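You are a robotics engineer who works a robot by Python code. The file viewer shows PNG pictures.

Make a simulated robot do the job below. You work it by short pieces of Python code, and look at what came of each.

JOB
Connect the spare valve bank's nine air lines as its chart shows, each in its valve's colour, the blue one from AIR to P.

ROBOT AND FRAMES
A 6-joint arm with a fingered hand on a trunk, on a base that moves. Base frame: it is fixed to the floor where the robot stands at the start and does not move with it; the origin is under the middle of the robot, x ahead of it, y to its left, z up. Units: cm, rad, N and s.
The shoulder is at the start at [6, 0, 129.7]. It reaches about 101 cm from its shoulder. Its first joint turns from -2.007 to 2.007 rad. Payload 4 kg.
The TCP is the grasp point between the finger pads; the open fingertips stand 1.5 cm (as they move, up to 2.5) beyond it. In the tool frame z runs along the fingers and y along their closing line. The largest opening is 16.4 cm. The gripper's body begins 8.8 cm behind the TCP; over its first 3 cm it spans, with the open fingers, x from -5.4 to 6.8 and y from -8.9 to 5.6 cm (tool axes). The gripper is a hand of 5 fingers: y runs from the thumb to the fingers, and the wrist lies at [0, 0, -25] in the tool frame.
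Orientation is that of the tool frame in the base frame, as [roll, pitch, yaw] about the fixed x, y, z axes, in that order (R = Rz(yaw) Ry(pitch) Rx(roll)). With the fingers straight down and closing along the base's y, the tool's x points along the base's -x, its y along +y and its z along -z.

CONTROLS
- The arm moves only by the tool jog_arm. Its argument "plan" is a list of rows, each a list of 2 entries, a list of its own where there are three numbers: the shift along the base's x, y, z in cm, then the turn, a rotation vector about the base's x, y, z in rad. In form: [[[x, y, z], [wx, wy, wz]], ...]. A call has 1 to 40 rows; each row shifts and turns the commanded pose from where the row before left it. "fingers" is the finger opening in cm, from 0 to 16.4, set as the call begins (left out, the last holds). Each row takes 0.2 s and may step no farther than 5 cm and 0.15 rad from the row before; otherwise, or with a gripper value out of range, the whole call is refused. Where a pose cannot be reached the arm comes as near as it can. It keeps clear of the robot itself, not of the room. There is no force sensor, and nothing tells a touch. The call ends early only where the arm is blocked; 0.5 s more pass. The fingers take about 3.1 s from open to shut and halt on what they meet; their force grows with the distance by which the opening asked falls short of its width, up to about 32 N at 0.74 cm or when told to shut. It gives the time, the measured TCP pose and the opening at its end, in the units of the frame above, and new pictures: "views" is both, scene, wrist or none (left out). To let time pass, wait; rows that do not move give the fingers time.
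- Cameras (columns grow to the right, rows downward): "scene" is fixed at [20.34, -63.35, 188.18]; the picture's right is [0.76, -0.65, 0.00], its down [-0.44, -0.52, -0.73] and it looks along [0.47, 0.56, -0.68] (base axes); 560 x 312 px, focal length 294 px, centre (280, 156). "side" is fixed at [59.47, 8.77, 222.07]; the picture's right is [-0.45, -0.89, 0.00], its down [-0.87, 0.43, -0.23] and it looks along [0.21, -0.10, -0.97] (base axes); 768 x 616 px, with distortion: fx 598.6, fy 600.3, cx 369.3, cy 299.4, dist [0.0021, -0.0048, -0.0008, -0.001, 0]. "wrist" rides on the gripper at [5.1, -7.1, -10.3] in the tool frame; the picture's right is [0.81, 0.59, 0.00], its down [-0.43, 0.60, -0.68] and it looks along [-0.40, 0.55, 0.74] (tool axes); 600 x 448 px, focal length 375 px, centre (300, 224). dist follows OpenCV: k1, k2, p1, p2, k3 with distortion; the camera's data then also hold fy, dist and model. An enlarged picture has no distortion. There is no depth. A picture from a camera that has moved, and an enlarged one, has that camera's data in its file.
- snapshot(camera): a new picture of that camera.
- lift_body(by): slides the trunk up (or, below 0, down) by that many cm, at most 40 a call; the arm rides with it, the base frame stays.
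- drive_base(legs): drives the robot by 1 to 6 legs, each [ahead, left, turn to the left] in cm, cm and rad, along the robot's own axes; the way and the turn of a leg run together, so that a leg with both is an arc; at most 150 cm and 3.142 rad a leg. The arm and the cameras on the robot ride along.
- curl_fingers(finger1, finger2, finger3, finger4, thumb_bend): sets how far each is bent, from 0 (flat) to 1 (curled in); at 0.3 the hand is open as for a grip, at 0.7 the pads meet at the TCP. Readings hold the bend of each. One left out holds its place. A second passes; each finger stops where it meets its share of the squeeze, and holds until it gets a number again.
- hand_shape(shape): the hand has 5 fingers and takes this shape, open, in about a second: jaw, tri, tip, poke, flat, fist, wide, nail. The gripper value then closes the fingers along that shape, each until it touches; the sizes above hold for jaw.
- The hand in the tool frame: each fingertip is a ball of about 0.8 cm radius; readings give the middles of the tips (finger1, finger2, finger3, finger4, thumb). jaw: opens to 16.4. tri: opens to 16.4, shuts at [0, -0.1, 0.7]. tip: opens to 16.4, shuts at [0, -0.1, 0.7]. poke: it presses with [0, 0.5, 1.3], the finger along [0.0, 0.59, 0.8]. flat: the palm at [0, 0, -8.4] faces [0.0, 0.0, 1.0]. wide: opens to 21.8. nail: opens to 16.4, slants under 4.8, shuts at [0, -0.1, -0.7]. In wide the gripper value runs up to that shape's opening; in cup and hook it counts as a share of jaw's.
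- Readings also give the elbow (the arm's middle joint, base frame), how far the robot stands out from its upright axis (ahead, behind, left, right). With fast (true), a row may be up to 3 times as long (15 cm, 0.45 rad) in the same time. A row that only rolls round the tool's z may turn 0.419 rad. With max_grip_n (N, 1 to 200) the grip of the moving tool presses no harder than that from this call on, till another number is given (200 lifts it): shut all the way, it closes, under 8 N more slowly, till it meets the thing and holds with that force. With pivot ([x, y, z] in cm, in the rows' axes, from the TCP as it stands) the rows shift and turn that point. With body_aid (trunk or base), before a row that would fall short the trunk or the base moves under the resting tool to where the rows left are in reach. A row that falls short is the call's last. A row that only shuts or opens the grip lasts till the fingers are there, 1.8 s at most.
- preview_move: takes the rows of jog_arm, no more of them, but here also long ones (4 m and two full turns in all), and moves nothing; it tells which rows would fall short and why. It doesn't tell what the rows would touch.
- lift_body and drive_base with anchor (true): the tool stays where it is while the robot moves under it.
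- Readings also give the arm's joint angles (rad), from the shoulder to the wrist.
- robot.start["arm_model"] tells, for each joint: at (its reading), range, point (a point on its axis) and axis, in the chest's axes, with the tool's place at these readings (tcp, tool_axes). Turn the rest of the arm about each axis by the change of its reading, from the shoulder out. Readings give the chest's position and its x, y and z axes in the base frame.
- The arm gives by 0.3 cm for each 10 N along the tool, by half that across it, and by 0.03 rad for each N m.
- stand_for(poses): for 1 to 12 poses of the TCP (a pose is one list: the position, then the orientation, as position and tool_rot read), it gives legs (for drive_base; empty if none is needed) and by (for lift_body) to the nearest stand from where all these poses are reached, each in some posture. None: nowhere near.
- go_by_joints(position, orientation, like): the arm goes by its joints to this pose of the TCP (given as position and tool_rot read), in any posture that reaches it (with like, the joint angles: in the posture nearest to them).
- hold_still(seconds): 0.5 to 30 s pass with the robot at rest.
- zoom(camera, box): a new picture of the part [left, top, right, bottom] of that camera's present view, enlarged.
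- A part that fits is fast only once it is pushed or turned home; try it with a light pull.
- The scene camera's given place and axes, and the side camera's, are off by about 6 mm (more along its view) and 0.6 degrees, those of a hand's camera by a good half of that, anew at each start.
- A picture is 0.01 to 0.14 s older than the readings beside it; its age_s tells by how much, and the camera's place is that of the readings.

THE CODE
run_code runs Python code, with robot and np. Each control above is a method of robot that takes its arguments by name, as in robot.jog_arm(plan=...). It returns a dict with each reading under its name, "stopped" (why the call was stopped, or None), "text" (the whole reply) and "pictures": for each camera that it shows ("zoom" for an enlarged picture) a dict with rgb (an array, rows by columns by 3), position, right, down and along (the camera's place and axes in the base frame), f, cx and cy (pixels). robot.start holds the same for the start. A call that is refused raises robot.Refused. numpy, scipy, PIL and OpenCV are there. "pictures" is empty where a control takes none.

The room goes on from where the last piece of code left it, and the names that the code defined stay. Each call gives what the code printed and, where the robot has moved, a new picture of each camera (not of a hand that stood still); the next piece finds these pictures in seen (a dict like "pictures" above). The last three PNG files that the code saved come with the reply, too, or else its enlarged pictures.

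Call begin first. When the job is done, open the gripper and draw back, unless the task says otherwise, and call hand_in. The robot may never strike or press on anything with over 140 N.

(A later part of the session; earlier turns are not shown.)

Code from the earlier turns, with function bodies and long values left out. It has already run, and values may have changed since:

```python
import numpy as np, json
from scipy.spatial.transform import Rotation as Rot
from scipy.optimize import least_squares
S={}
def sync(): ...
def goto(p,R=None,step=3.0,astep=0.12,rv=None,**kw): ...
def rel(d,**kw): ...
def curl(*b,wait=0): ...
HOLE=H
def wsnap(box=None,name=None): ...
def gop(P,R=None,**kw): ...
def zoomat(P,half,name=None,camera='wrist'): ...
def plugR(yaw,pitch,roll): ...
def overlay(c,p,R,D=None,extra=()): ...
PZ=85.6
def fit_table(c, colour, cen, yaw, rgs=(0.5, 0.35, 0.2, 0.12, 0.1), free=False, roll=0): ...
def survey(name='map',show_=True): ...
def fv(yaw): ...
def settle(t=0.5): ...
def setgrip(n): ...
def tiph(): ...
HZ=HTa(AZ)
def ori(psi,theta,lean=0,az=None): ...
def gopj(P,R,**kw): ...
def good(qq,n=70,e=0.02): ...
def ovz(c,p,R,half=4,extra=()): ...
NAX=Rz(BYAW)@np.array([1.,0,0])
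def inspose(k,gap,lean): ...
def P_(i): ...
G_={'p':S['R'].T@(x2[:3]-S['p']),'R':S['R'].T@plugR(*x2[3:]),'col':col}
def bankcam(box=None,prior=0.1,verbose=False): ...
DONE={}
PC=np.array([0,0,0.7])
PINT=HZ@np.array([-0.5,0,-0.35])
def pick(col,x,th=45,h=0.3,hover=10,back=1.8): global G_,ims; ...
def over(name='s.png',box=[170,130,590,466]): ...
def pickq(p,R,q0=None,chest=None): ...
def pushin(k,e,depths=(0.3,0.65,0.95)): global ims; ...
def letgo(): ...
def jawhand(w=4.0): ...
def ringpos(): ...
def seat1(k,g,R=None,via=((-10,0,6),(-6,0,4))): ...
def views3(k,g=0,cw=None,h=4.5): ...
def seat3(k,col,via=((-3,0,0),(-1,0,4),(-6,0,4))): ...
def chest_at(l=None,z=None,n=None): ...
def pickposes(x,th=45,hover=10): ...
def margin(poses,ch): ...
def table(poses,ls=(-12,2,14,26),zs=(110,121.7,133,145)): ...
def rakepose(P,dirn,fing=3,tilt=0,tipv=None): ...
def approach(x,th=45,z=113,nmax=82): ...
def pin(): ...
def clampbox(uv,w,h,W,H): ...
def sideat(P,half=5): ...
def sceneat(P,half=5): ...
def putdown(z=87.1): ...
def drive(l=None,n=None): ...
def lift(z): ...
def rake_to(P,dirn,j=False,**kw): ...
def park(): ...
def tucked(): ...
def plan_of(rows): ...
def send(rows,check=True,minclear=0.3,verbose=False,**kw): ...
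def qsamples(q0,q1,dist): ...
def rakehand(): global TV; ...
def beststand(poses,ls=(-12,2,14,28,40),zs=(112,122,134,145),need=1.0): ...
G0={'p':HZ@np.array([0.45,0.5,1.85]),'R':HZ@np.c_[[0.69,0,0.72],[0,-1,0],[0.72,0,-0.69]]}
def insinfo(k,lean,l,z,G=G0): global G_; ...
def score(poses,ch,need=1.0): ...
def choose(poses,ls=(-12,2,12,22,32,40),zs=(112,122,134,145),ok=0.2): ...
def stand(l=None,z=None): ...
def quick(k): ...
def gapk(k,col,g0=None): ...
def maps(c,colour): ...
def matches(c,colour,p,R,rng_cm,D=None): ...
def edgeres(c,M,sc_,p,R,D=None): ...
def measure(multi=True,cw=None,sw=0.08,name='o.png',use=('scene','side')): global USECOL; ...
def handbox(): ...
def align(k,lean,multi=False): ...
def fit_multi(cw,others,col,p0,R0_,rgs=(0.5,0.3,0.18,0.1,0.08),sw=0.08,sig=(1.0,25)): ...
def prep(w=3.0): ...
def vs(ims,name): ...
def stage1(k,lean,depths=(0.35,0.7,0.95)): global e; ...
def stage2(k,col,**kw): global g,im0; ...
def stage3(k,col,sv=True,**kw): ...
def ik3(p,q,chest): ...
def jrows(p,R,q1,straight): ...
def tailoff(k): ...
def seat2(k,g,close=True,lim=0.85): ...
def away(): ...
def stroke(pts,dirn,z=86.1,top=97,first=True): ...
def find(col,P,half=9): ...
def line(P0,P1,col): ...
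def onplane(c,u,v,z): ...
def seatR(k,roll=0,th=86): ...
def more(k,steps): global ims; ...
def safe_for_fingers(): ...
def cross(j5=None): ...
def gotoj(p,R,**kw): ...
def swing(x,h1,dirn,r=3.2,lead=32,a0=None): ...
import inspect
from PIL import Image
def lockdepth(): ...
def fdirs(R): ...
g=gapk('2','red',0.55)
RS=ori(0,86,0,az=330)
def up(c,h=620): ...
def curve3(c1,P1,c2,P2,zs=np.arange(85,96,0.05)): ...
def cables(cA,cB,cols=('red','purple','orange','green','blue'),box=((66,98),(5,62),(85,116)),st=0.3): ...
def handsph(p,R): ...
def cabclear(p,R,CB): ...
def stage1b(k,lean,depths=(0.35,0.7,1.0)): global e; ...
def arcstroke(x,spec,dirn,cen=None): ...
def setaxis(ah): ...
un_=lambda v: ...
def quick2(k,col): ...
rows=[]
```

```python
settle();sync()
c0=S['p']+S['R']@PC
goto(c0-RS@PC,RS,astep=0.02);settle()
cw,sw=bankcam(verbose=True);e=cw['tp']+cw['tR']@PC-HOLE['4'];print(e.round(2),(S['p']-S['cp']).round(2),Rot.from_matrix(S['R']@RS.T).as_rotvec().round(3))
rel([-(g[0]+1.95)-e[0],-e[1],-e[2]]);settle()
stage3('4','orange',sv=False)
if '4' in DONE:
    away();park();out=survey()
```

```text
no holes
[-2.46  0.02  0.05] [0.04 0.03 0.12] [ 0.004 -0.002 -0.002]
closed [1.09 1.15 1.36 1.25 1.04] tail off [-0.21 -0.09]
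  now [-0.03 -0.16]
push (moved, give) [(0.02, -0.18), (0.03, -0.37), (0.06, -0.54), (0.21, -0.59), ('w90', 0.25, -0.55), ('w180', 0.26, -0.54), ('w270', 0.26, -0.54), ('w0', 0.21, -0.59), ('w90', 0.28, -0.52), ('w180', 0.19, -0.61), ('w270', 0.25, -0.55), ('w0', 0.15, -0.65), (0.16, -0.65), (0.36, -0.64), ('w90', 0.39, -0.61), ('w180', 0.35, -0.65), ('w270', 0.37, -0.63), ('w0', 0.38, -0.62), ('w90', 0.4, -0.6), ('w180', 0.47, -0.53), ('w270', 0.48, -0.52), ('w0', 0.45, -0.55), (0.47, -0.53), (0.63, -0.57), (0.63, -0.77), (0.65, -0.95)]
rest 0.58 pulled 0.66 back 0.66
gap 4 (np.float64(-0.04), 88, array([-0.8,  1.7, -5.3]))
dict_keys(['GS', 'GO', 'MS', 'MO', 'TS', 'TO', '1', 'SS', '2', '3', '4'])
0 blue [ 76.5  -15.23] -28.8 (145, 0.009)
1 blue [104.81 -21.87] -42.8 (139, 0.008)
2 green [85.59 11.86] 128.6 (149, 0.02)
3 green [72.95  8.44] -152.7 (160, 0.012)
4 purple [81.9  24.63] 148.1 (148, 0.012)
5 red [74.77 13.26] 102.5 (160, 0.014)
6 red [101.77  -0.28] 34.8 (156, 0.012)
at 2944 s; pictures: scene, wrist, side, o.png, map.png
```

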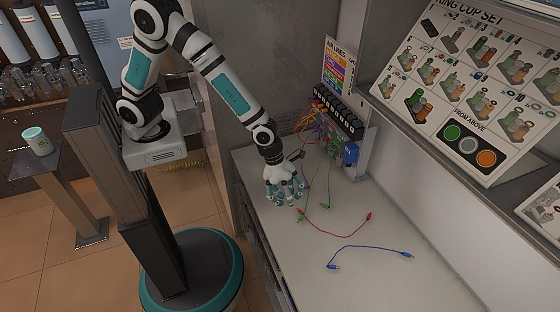

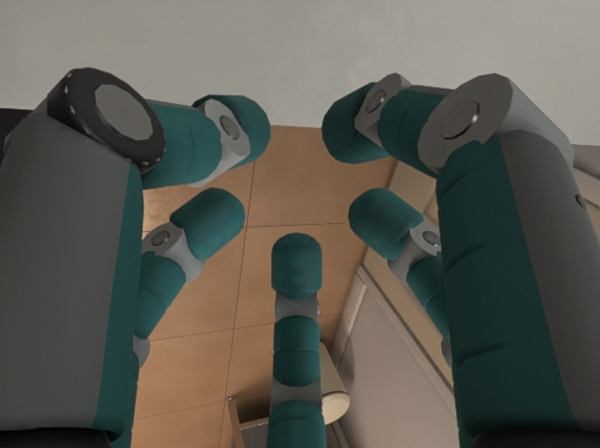

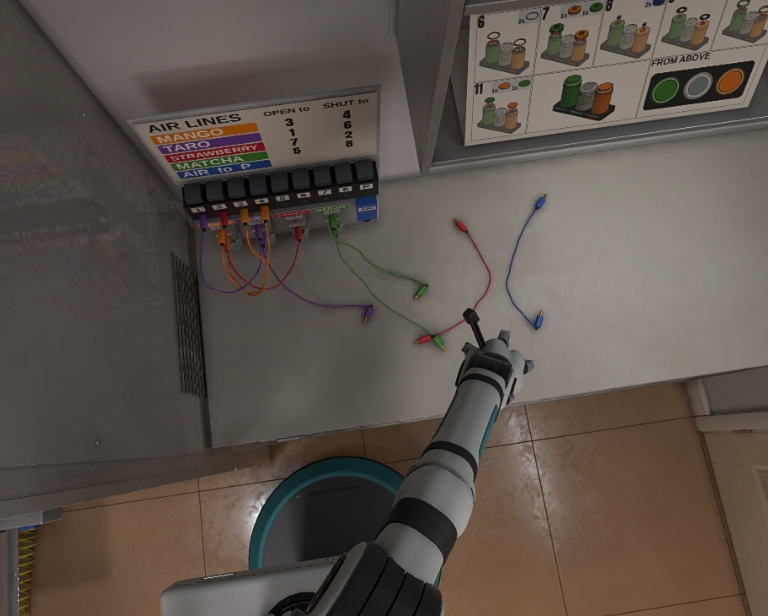

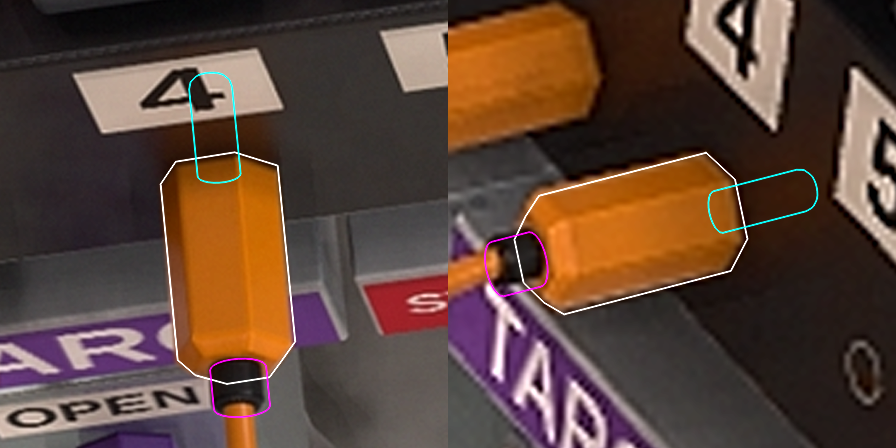

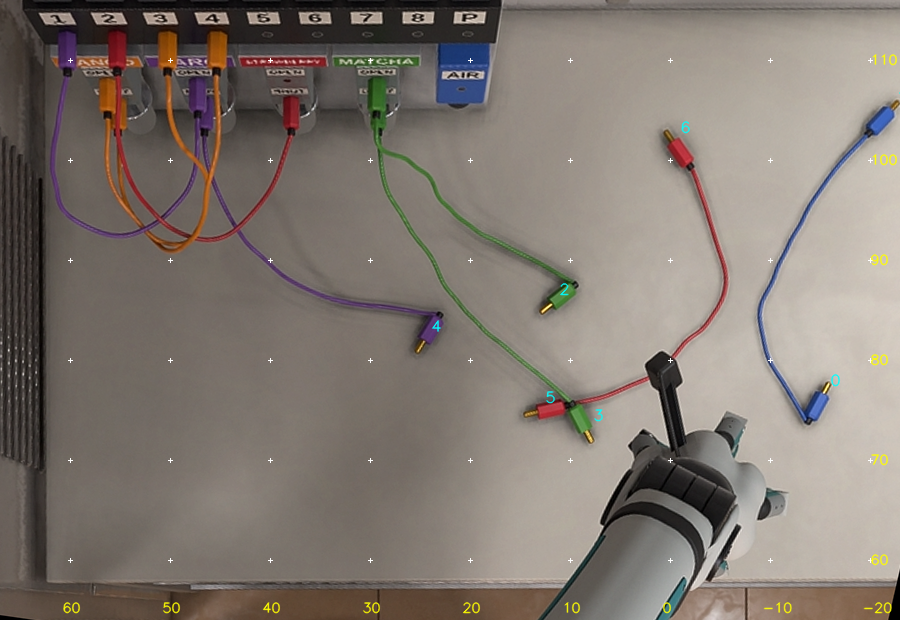

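```python
x=P_(6);print(x,choose(pickposes(x)))
for l,z in ((2,122),(12,122),(-12,122),(22,122),(2,112),(12,112),(12,134)):
    print(l,z,round(score(pickposes(x),chest_at(l,z)),2),margin(pickposes(x),chest_at(l,z))[1:], [np.array(insinfo('SO',ln,l,z)).tolist() for ln in (20,30)])
over()
```

```text
[101.77   -0.285  85.6    34.758  -0.132  -0.096] ((np.float64(0.24182538575164875), 12, 134), -9)
2 122 0.7 (array([ 0.27 ,  0.949,  0.   ,  1.414,  1.204,  0.71 , -0.587]), (np.float64(3.05368382239723), 'palm', 'table')) [[0.13, 0.78, 4.1, 0.3, 7.3], [0.1, 0.73, 4.1, 0.3, 7.3]]
12 122 0.57 (array([ 0.418,  1.032,  0.   ,  1.249,  1.073,  0.843, -0.546]), (np.float64(3.0536748550582873), 'palm', 'table')) [[0.06, 0.62, 4.1, 0.27, 7.3], [0.21, 0.02, 4.1, 0.27, 7.3]]
-12 122 0.68 (array([ 0.043,  0.902,  0.   ,  1.51 ,  1.373,  0.548, -0.591]), (np.float64(3.0536860598091495), 'palm', 'table')) [[0.33, 0.59, 4.1, 0.34, 7.3], [0.16, 0.72, 4.1, 0.34, 7.3]]
22 122 0.3 (array([ 0.523,  1.421,  0.   ,  0.754,  0.972,  0.969, -0.486]), (np.float64(3.0541094583926425), 'palm', 'table')) [[0.16, 0.12, 4.1, 0.23, 7.3], [0.32, 0.42, 4.1, 0.23, 7.3]]
2 112 0.64 (array([ 0.27 ,  0.774,  0.   ,  1.441,  1.057,  0.774, -0.389]), (np.float64(3.0537319891099317), 'palm', 'table')) [[0.2, 0.3, 4.1, 0.41, 7.3], [0.07, 0.75, 4.1, 0.41, 7.3]]
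12 112 0.5 (array([ 0.418,  0.864,  0.   ,  1.279,  0.975,  0.915, -0.392]), (np.float64(3.053766716137372), 'palm', 'table')) [[0.06, 0.64, 4.1, 0.42, 7.3], [0.13, 0.53, 4.1, 0.42, 7.3]]
12 134 0.32 (array([ 0.392,  1.59 ,  0.   ,  0.766,  1.145,  0.793, -0.626]), (np.float64(3.0536883369516064), 'palm', 'table')) [[0.24, 0.68, 4.1, 0.13, 7.3], [0.36, -0.09, 4.1, 0.13, 7.3]]
at 2944 s; pictures: s.png
```

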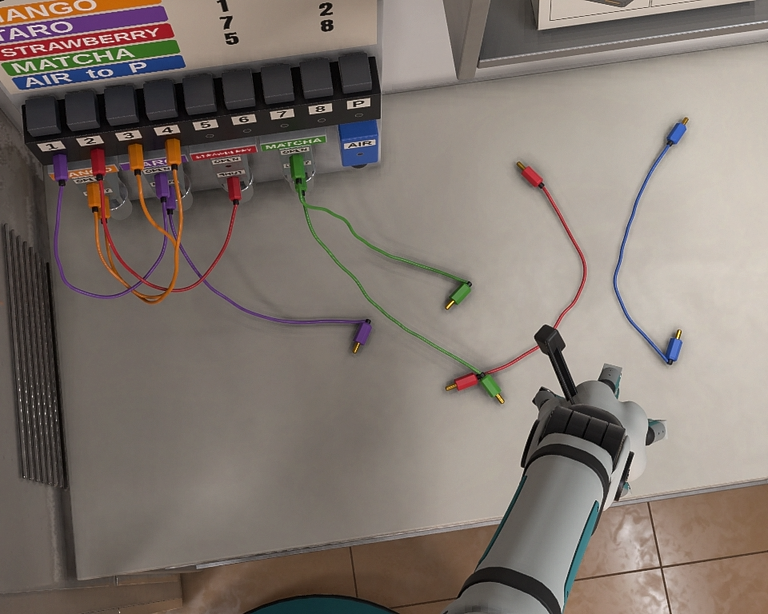

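```python
gopj([72,15,122],ori(-25,45,5),spin=True)
stand(22,122)
prep(3.0)
approach(x,z=104);print(S['q'],S['chest'][0]);over()
```

```text
chest [ 20.56  21.81 133.81] 0.3 None
chest [ 20.46  21.67 122.  ] None
f1[-1.32, 0.95, -2.53] f2[1.85, 1.35, -0.83] f3[-0.65, 2.15, -0.85] f4[2.13, 0.16, -4.99] th[-0.7, -2.26, -0.66] [0.89, 0.69, 0.69, 1.0, 0.59]
[ 0.702  0.661  0.     1.689 -2.133 -0.986  2.389] [ 20.665  21.72  122.02 ]
at 2972 s; pictures: scene, wrist, side, s.png
```

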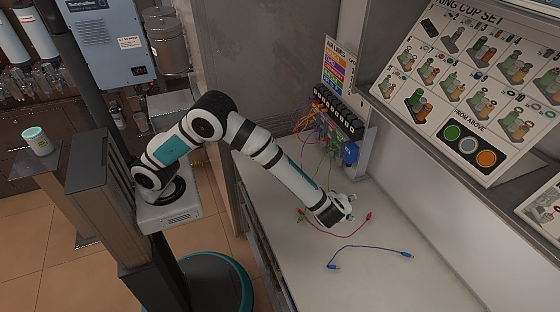

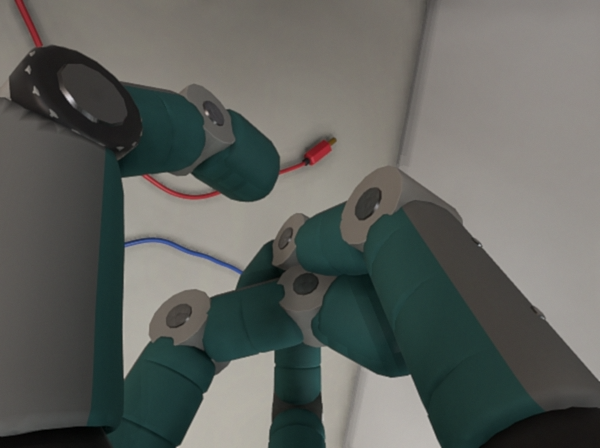

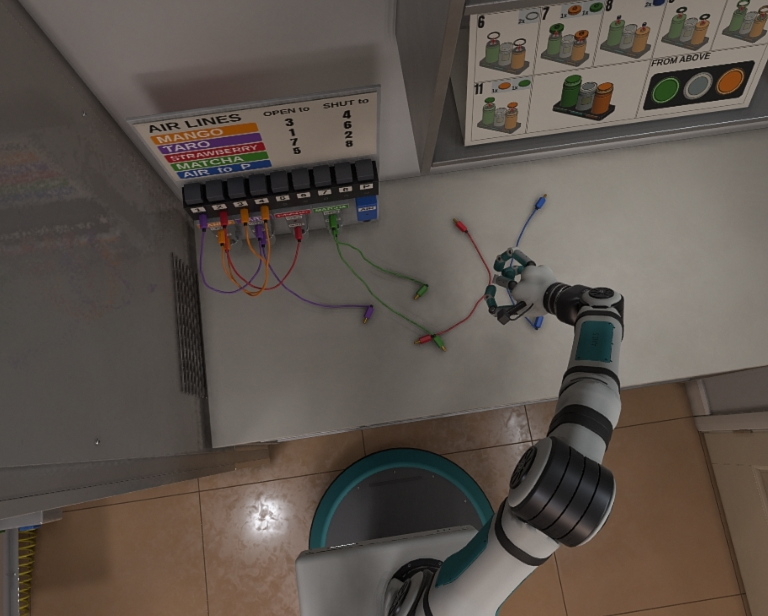

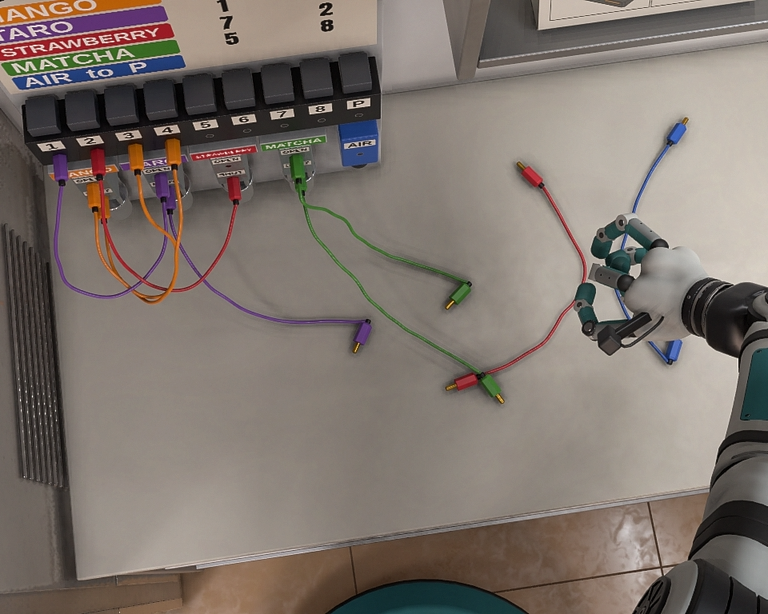

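```python
def dry(poses):
    q0=S['q'].copy()
    try:
        for p,R in poses:
            q=pickq(p,R);print(np.round(p),None if q is None else q.round(2))
            if q is not None: S['q']=q
    finally: S['q']=q0
PJ=lambda P,R:(np.array(P,float)-R@PINT,R)
old=G_;G_=dict(G0)
dry(pickposes(x)[::-1]+[PJ([92,-4,100],ori(25,45,10)),PJ([82,-2,115],ori(10,45,15)),PJ([80,5,127],ori(0,45,20)),PJ([74,42,127],ori(0,45,25)),PJ([74,42,122],ori(0,45,25)),inspose('SO',9,30),inspose('SO',0,30)])
G_=old;over()
```

```text
[99. -2. 96.] [ 0.55  1.16  0.    0.99 -2.19 -1.    2.66]
[101.  -1.  86.] [ 0.52  1.41  0.    0.78 -2.16 -0.96  2.64]
[ 93.  -4. 100.] [ 0.61  0.88  0.    1.42 -2.06 -0.87  2.67]
[ 83.  -2. 115.] [ 0.68  0.35  0.    1.87 -2.05 -0.82  2.91]
[ 81.   5. 127.] [0.57 0.02 0.   1.99 0.96 0.79 0.25]
[ 75.  42. 127.] [-0.39 -0.26  0.    2.28  0.01  0.25  1.83]
[ 75.  42. 122.] [-0.39 -0.19  0.    2.35  0.01  0.1   1.82]
[ 89.  37. 105.] [-0.13  0.47  0.    2.1  -0.66 -0.41  2.36]
[ 98.  37. 105.] [-0.11  0.64  0.    1.79 -0.96 -0.33  2.66]
at 2972 s; pictures: s.png
```

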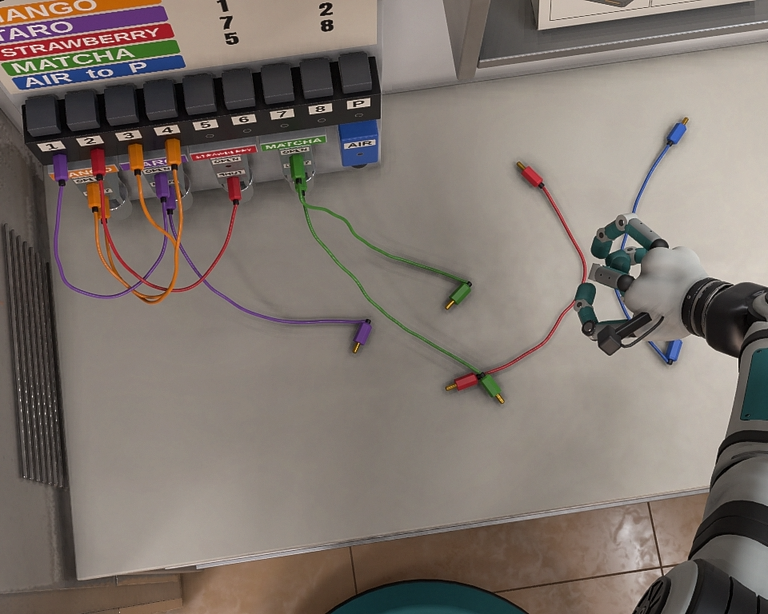

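```python
gopj([84,-4,112],ori(0,45,0));print(S['q'])
cross()
R=ori(x[3]+4,45,5);gopj([84,-4,108],R,spin=True);print(S['q'])
old=G_;G_=dict(G0)
CARRY=[([92,-4,100],(30,45,10)),([82,-2,115],(20,45,10)),([80,5,127],(15,45,10)),([76,24,127],(25,45,10)),([74,42,127],(40,45,10)),([74,42,122],(40,45,10)),([80,39,113],(25,45,20))]
dry(pickposes(x)[::-1]+[PJ(P,ori(*o)) for P,o in CARRY]+[inspose('SO',9,30),inspose('SO',0,30)])
G_=old;over()
```

```text
[ 0.572  0.332  0.     1.972 -1.894 -0.412  2.756]
crossed [-1.735  0.143  2.595]
[ 0.698  0.651  0.     1.585 -2.194 -1.047  2.505]
[99. -2. 96.] [ 0.55  1.17  0.    0.99 -2.19 -1.    2.66]
[101.  -1.  86.] [ 0.52  1.41  0.    0.77 -2.16 -0.96  2.65]
[ 93.  -4. 100.] [ 0.62  0.92  0.    1.34 -2.11 -0.94  2.66]
[ 83.  -2. 115.] [ 0.68  0.39  0.    1.81 -2.12 -0.9   2.79]
[ 81.   5. 127.] [0.57 0.07 0.   1.92 0.9  0.89 0.  ]
[ 77.  24. 127.] [ 0.22 -0.18  0.    2.17  0.88  0.75  0.13]
[ 74.  42. 127.] [-0.18 -0.15  0.    2.14  0.84  0.65  0.26]
[ 74.  42. 122.] [-0.18 -0.09  0.    2.22  0.99  0.57  0.08]
[ 81.  39. 113.] [-0.11  0.18  0.    2.2   1.5   0.47 -0.23]
[ 89.  37. 105.] [-0.13  0.48  0.    2.1   2.48  0.41 -0.79]
[ 98.  37. 105.] [-0.11  0.65  0.    1.79  2.18  0.33 -0.48]
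at 2981 s; pictures: scene, wrist, side, s.png
```

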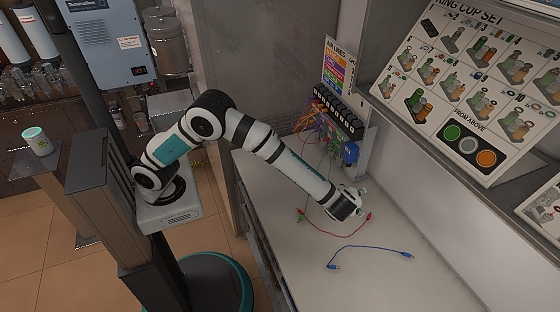

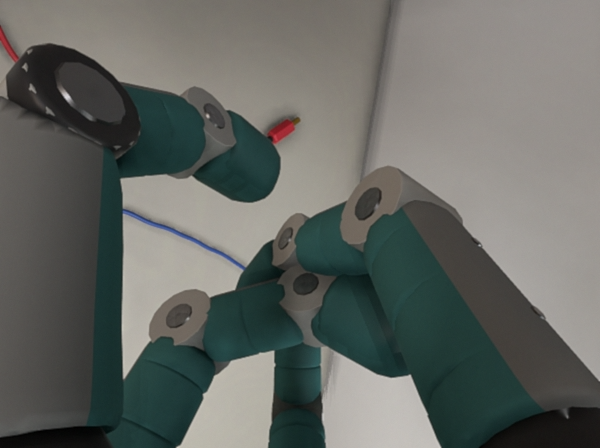

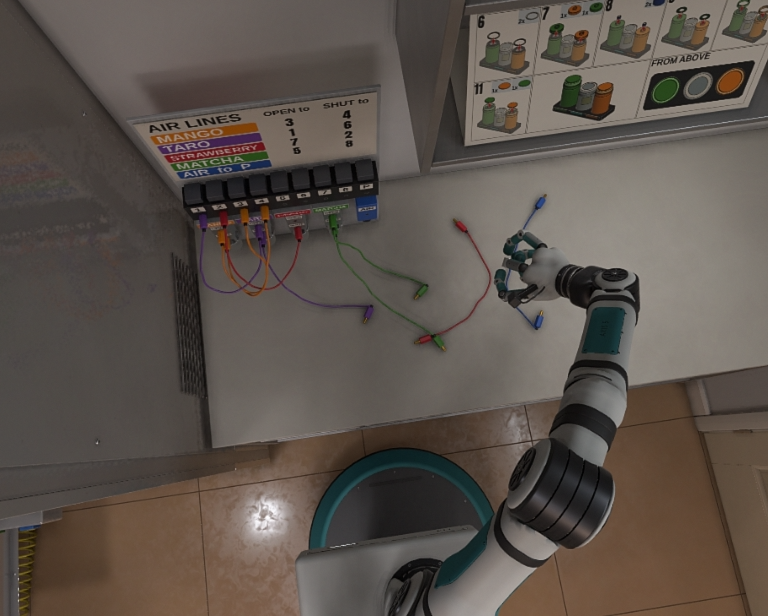

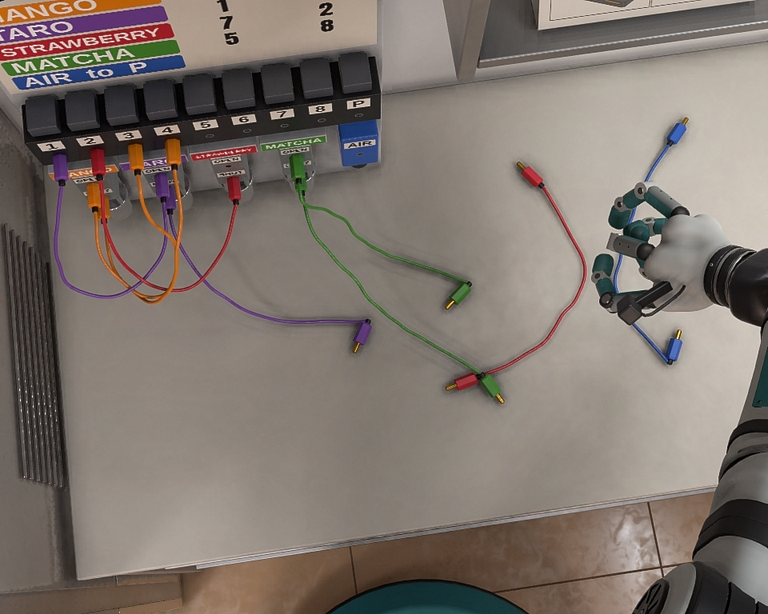

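```python
gopj([84,-4,110],ori(-20,62,0));print(S['q'])
cross(j5=0.0)
gopj([82,-4,113],ori(-15,20,0));print(S['q'])
gopj([84,-4,108],R,spin=True);print(S['q'])
old=G_;G_=dict(G0)
dry(pickposes(x)[::-1]+[PJ(P,ori(*o)) for P,o in CARRY]+[inspose('SO',9,30),inspose('SO',0,30)])
G_=old;over()
```

```text
[ 0.459  0.358  0.     2.199 -0.185 -0.504  1.367]
crossed [-0.037  0.14   1.216]
[0.468 0.368 0.    1.735 0.108 0.695 0.983]
[ 0.702  0.653  0.     1.581  0.946  1.049 -0.635]
[99. -2. 96.] [ 0.55  1.17  0.    0.99  0.96  1.   -0.48]
[101.  -1.  86.] [ 0.52  1.41  0.    0.78  0.98  0.96 -0.5 ]
[ 93.  -4. 100.] [ 0.62  0.92  0.    1.35  1.03  0.94 -0.48]
[ 83.  -2. 115.] [ 0.68  0.39  0.    1.81  1.02  0.9  -0.36]
[ 81.   5. 127.] [0.57 0.06 0.   1.92 0.9  0.89 0.  ]
[ 77.  24. 127.] [ 0.22 -0.18  0.    2.17  0.88  0.75  0.13]
[ 74.  42. 127.] [-0.18 -0.15  0.    2.15  0.84  0.65  0.26]
[ 74.  42. 122.] [-0.18 -0.09  0.    2.22  0.99  0.57  0.08]
[ 81.  39. 113.] [-0.11  0.17  0.    2.2   1.5   0.47 -0.23]
[ 89.  37. 105.] [-0.13  0.48  0.    2.1   2.48  0.42 -0.79]
[ 98.  37. 105.] [-0.11  0.65  0.    1.79  2.18  0.33 -0.48]
at 2993 s; pictures: scene, wrist, side, s.png
```

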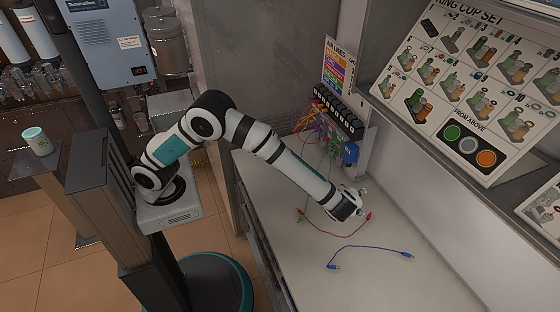

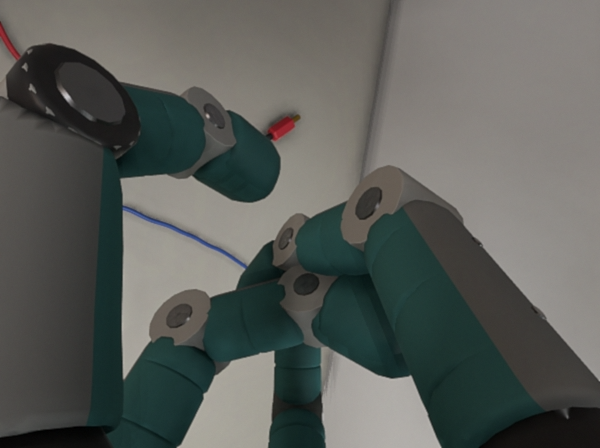

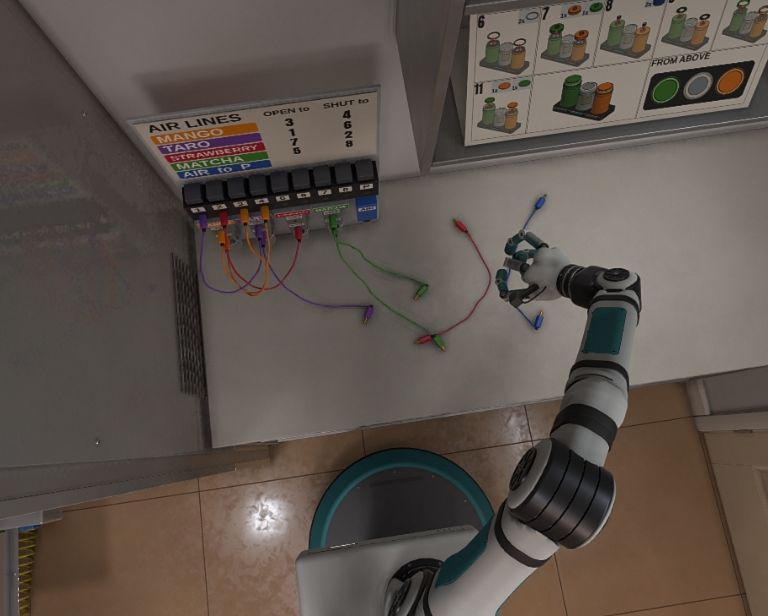

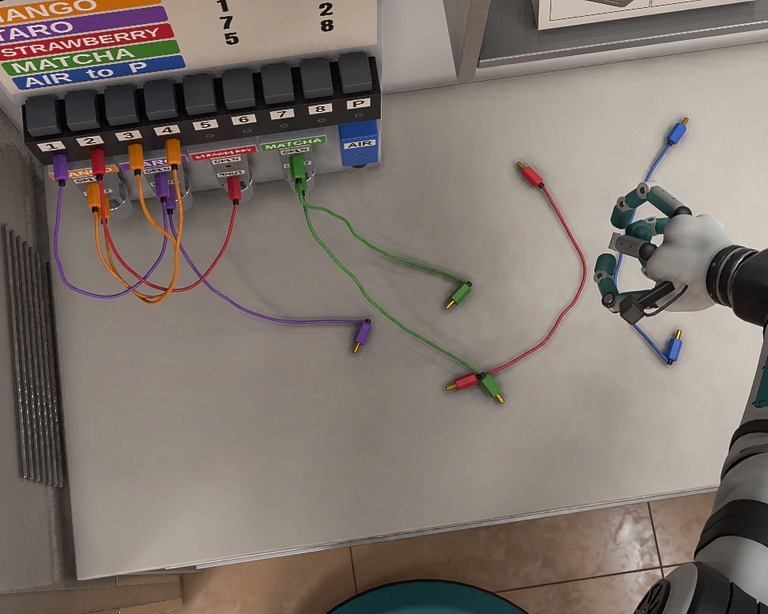

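```python
src=inspect.getsource(pick).replace("back=1.8):","back=1.8,side=-0.15):").replace("d=place(c,x2,back=back,h=h)","d=place(c,x2,back=back,h=h,side=side)")
PICKSRC=src;exec(src)
settle();sync()
gopj([93,-5,100],R)
pick('red',x)
```

```text
look [101.84  -0.26  85.74  35.83   0.85  -0.37] (120, 0.004)
down [-0.19  0.18 -0.09] f1[-1.19, 0.93, -2.8] f2[1.85, 1.35, -0.83] f3[-0.65, 2.15, -0.85] f4[2.2, 0.11, -5.22] th[-0.7, -2.26, -0.66]
closed f1[-1.19, 0.93, -2.8] f2[1.22, 0.59, -0.12] f3[-0.61, 2.2, 0.4] f4[2.2, 0.11, -5.22] th[-0.07, -0.29, -0.09]
lifted f1[-1.19, 0.93, -2.8] f2[1.01, 0.89, -0.11] f3[-0.6, 2.55, 0.71] f4[2.2, 0.11, -5.22] th[0.02, 0.06, -0.28]
measure: face [102.87  -0.84  89.92] axis [0.768 0.639 0.036] | hand [0.46 1.05 1.86] [ 0.73 -0.02  0.69] alpha 47 [45, 0, 70] [ 0.02 -0.01  0.01]
at 3009 s; pictures: scene, wrist, side, look.png, o.png
```

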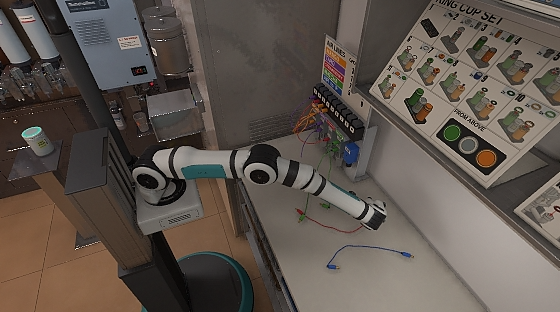

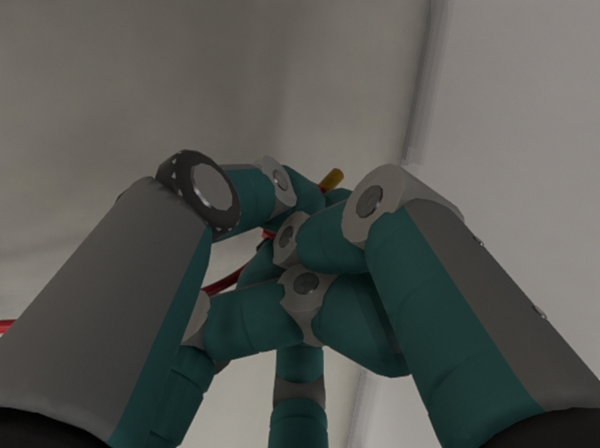

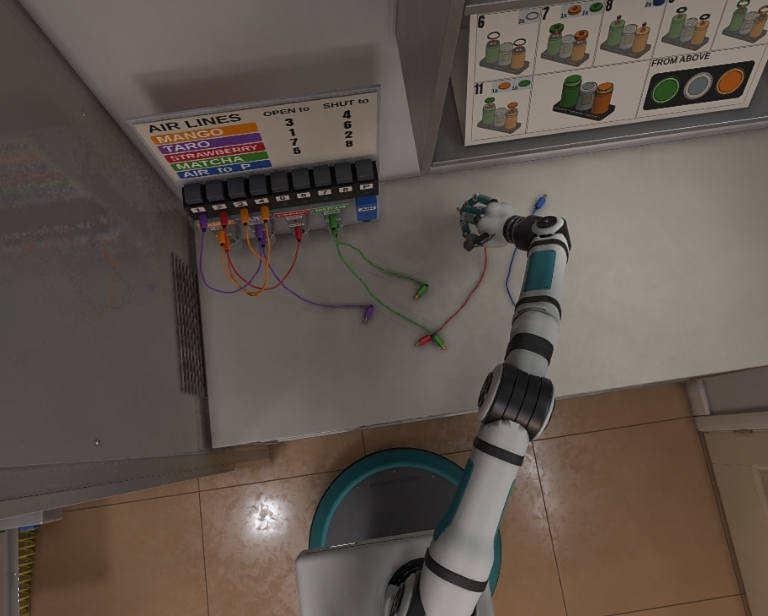

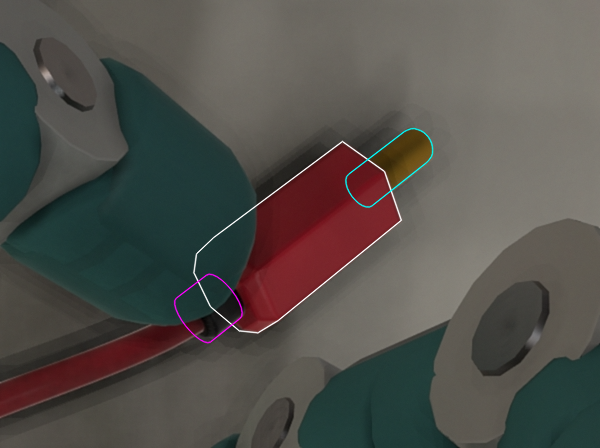

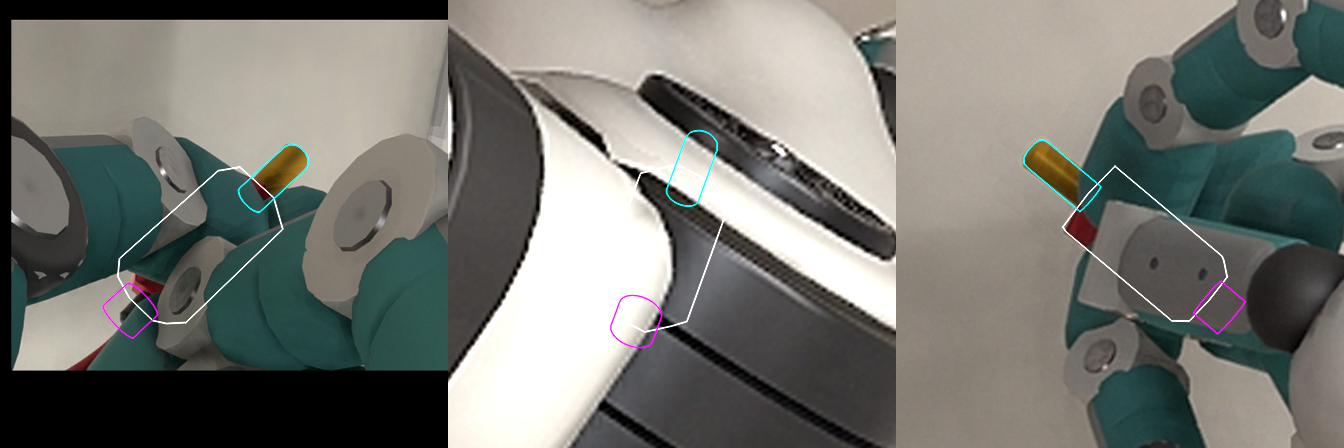

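```python
R_=ori(0,45,5)
print('PINT hand',PINT@HZ)
for nm,t in (('f3 open',(-0.65,2.15,-0.85)),('th open',(-0.7,-2.26,-0.66)),('f3 SS',(-0.34,1.55,0.06)),('th SS',(-0.19,-0.81,0.11)),('f3 now',(-0.61,2.2,0.4)),('th now',(-0.07,-0.29,-0.09)),('f3 MS',(-0.41,2.44,0.22)),('f3 MO',(-0.38,2.07,0.21)),('f2',(1.1,0.75,-0.2))):
    print(nm,(R_@(HZ@np.array(t)-PINT)+[0,0,0.3+0.7]).round(2))
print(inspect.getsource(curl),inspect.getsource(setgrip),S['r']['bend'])
over()
```

```text
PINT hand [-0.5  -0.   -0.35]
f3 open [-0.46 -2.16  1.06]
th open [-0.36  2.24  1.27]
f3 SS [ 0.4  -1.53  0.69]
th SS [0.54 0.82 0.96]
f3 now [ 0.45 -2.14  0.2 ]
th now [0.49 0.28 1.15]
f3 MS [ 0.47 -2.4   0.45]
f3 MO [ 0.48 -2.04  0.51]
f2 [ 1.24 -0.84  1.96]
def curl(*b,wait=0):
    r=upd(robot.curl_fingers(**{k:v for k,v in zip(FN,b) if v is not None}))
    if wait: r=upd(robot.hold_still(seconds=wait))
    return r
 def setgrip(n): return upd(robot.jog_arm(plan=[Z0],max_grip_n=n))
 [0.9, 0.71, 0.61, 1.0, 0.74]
at 3009 s; pictures: s.png
```

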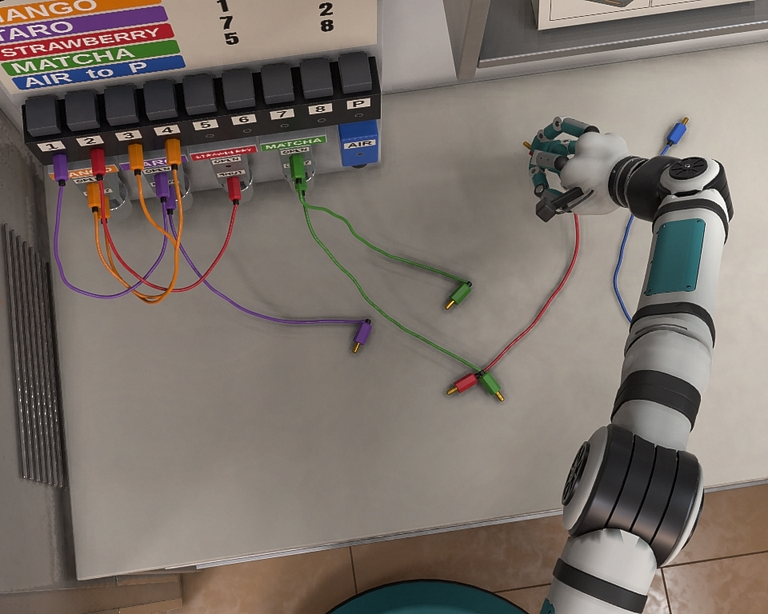

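```python
putdown(87.3)
gopj([88,-8,106],R)
x=find('red',x[:2]);prep(3.0)
pick('red',x,h=0.43,side=0)
```

```text
open f1[-1.19, 0.89, -2.66] f2[1.95, 1.35, 0.59] f3[-0.93, 3.07, 0.75] f4[2.23, 0.04, -5.21] th[-0.73, -2.22, 0.66] [-0.14  0.04  0.03] 85.99
[(array([103.3,  -1.2,  30.6]), (157, 0.007))]
f1[-1.34, 1.0, -2.1] f2[1.94, 1.32, -0.66] f3[-0.82, 2.2, -0.71] f4[2.09, 0.08, -4.94] th[-0.65, -2.2, -0.85] [0.87, 0.68, 0.68, 1.0, 0.58]
look [102.49  -1.11  86.62  30.28  -1.43  -4.03] (105, 0.007)
look [102.79  -1.08  86.38  26.82  -6.25  -5.4 ] (105, 0.005)
Traceback (most recent call last):
  File "code237", line 4, in <module>
    pick('red',x,h=0.43,side=0)
    ~~~~^^^^^^^^^^^^^^^^^^^^^^^
AssertionError: plug not on the counter
at 3039 s; pictures: scene, wrist, side, look.png
```

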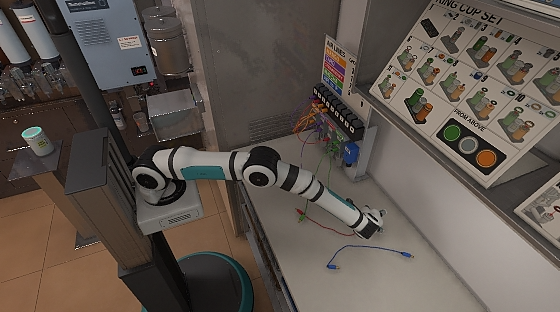

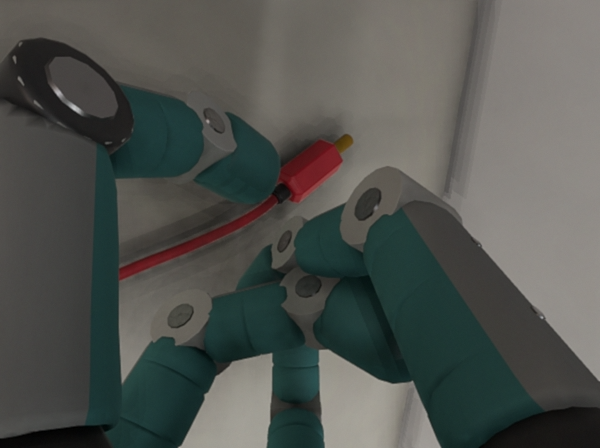

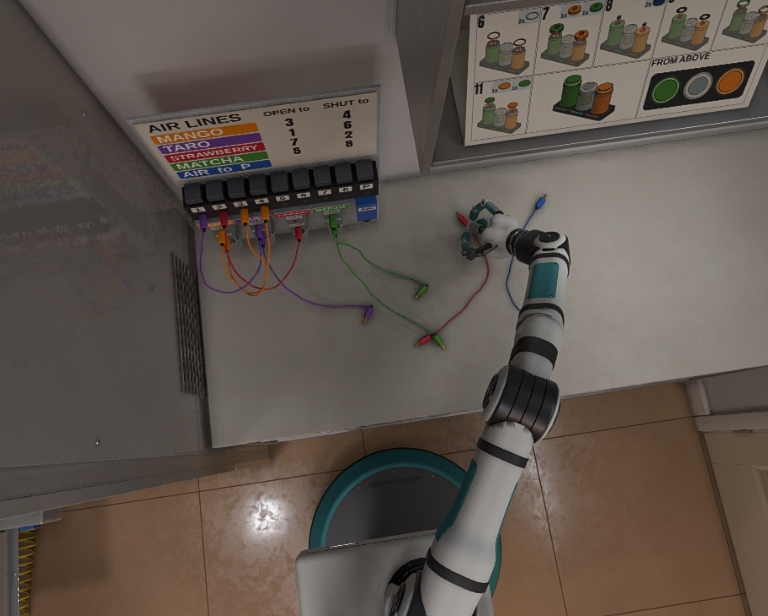

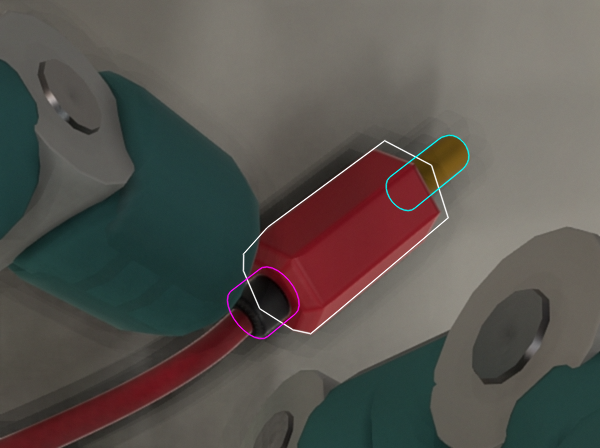

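```python
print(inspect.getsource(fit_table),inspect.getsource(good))
c=zoomat(x[:3]-fv(x[3]),3.2)
x2,qq=fit_table(c,'red',x[:3]-1.375*fv(x[3]),x[3],rgs=(0.8,0.6,0.4,0.25,0.15,0.1));print(x2.round(2),qq)
x3,qq3=fit_table(c,'red',x2[:3]-1.375*fv(x2[3]),x2[3],rgs=(0.15,0.1),free=True);print(x3.round(2),qq3)
cs=sideat(x[:3],3)
vs([np.hstack([overlay(c,x2[:3],plugR(*x2[3:])),overlay(c,x3[:3],plugR(*x3[3:])),ovz(cs,x[:3],plugR(*x[3:]))])],'o.png');print(x,S['p']-S['cp'])
```

```text
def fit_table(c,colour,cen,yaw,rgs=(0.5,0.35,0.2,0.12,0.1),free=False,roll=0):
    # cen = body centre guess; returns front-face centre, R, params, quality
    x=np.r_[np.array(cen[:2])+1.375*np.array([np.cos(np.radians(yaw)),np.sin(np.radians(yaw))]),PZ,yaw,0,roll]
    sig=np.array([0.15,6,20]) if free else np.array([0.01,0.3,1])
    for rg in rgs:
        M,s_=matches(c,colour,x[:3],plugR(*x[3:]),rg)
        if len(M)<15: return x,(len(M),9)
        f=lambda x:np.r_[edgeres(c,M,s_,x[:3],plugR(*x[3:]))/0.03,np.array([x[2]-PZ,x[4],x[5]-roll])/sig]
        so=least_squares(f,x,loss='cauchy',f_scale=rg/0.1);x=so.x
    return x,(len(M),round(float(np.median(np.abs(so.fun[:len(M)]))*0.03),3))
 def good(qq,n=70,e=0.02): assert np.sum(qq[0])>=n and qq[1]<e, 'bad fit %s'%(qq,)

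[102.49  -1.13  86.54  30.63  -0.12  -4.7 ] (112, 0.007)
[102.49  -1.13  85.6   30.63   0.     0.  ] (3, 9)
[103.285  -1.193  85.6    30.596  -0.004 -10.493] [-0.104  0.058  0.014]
at 3039 s; pictures: o.png
```

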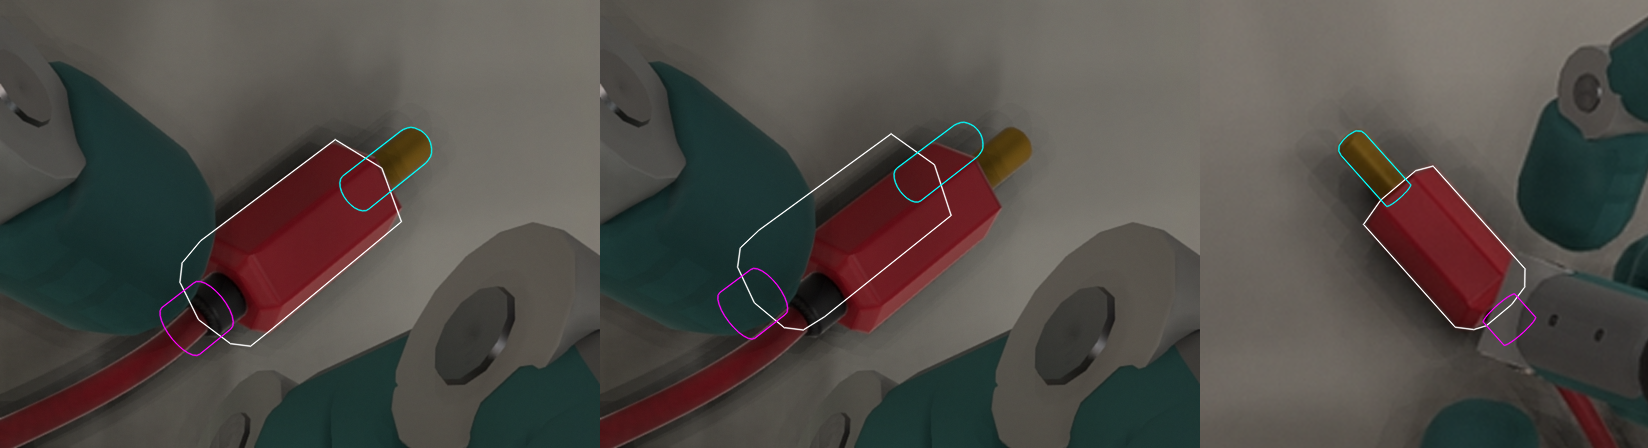

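```python
def fit_look(c,col,x0,sz=0.06):
    best=[]
    for roll in (0,-20,20):
        v=np.r_[x0[:2],PZ+0.1,x0[3],0,roll]
        for rg in (0.7,0.45,0.25,0.15,0.1):
            M,s_=matches(c,col,v[:3],plugR(*v[3:]),rg);fs=rg/0.1
            if len(M)<15: break
            def f(v):
                r=edgeres(c,M,s_,v[:3],plugR(*v[3:]))/0.03
                return np.r_[np.sign(r)*fs*np.sqrt(np.log1p((r/fs)**2)),(v[2]-PZ-0.1)/sz,v[4]/2,(v[5]-roll)/20]
            v=least_squares(f,v,max_nfev=40).x
        if len(M)>=15:
            r=np.abs(edgeres(c,M,s_,v[:3],plugR(*v[3:])));best.append((int((r<0.02).sum()),v,(len(M),round(float(np.median(r)),3))))
    best.sort(key=lambda b:-b[0]);return best[0][1],best[0][2]
x2,qq=fit_look(c,'red',x);print(x2.round(2),qq)
Image.fromarray(overlay(c,x2[:3],plugR(*x2[3:]))).save('o.png')
```

```text
[103.44  -1.19  85.69  31.48   1.54 -18.32] (128, 0.005)
at 3039 s; pictures: o.png
```

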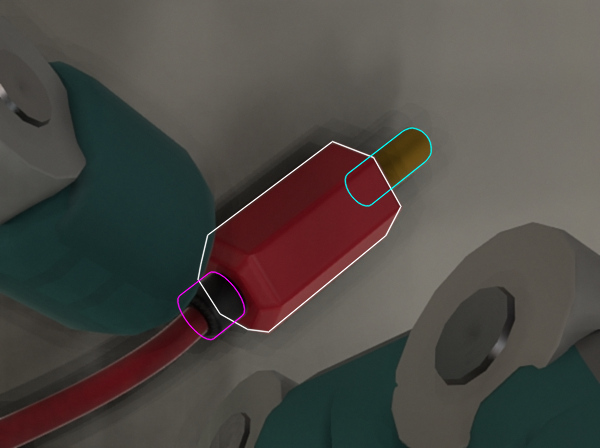

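```python
def look(col,x,R,up=2.4,back=3.2):
    gop(x[:3]-back*fv(x[3])+[0,0,up],R);settle()
    assert np.linalg.norm(S['p']-S['cp'])<0.55,'deviation'
    c=zoomat(x[:3]-fv(x[3]),3.2)
    x2,qq=fit_look(c,col,x,0.15);print('look',x2.round(2),qq)
    Image.fromarray(overlay(c,x2[:3],plugR(*x2[3:]))).save('look.png');good(qq)
    return c,x2
x=x2.copy();x[2]=PZ
pick('red',x,h=0.43,side=0,hover=5)
```

```text
look [103.29  -1.25  85.65  31.49   1.52  42.13] (115, 0.005)
down [-0.11  0.03  0.02] f1[-1.27, 0.9, -2.91] f2[1.94, 1.32, -0.66] f3[-0.71, 2.13, -0.67] f4[2.31, 0.12, -5.22] th[-0.65, -2.2, -0.85]
closed f1[-1.27, 0.9, -2.91] f2[1.29, 0.9, 0.13] f3[-0.48, 2.3, 0.39] f4[2.31, 0.12, -5.22] th[-0.03, -0.1, -0.13]
lifted f1[-1.27, 0.9, -2.91] f2[1.05, 0.86, 0.14] f3[-0.64, 2.54, 0.48] f4[2.31, 0.12, -5.22] th[0.09, 0.14, -0.07]
measure: face [104.41  -1.76  89.89] axis [ 0.914  0.404 -0.046] | hand [0.57 1.27 2.04] [0.67 0.21 0.72] alpha 44 [45, 4, 25] [-0.03 -0.01 -0.02]
at 3053 s; pictures: scene, wrist, side, look.png, o.png
```

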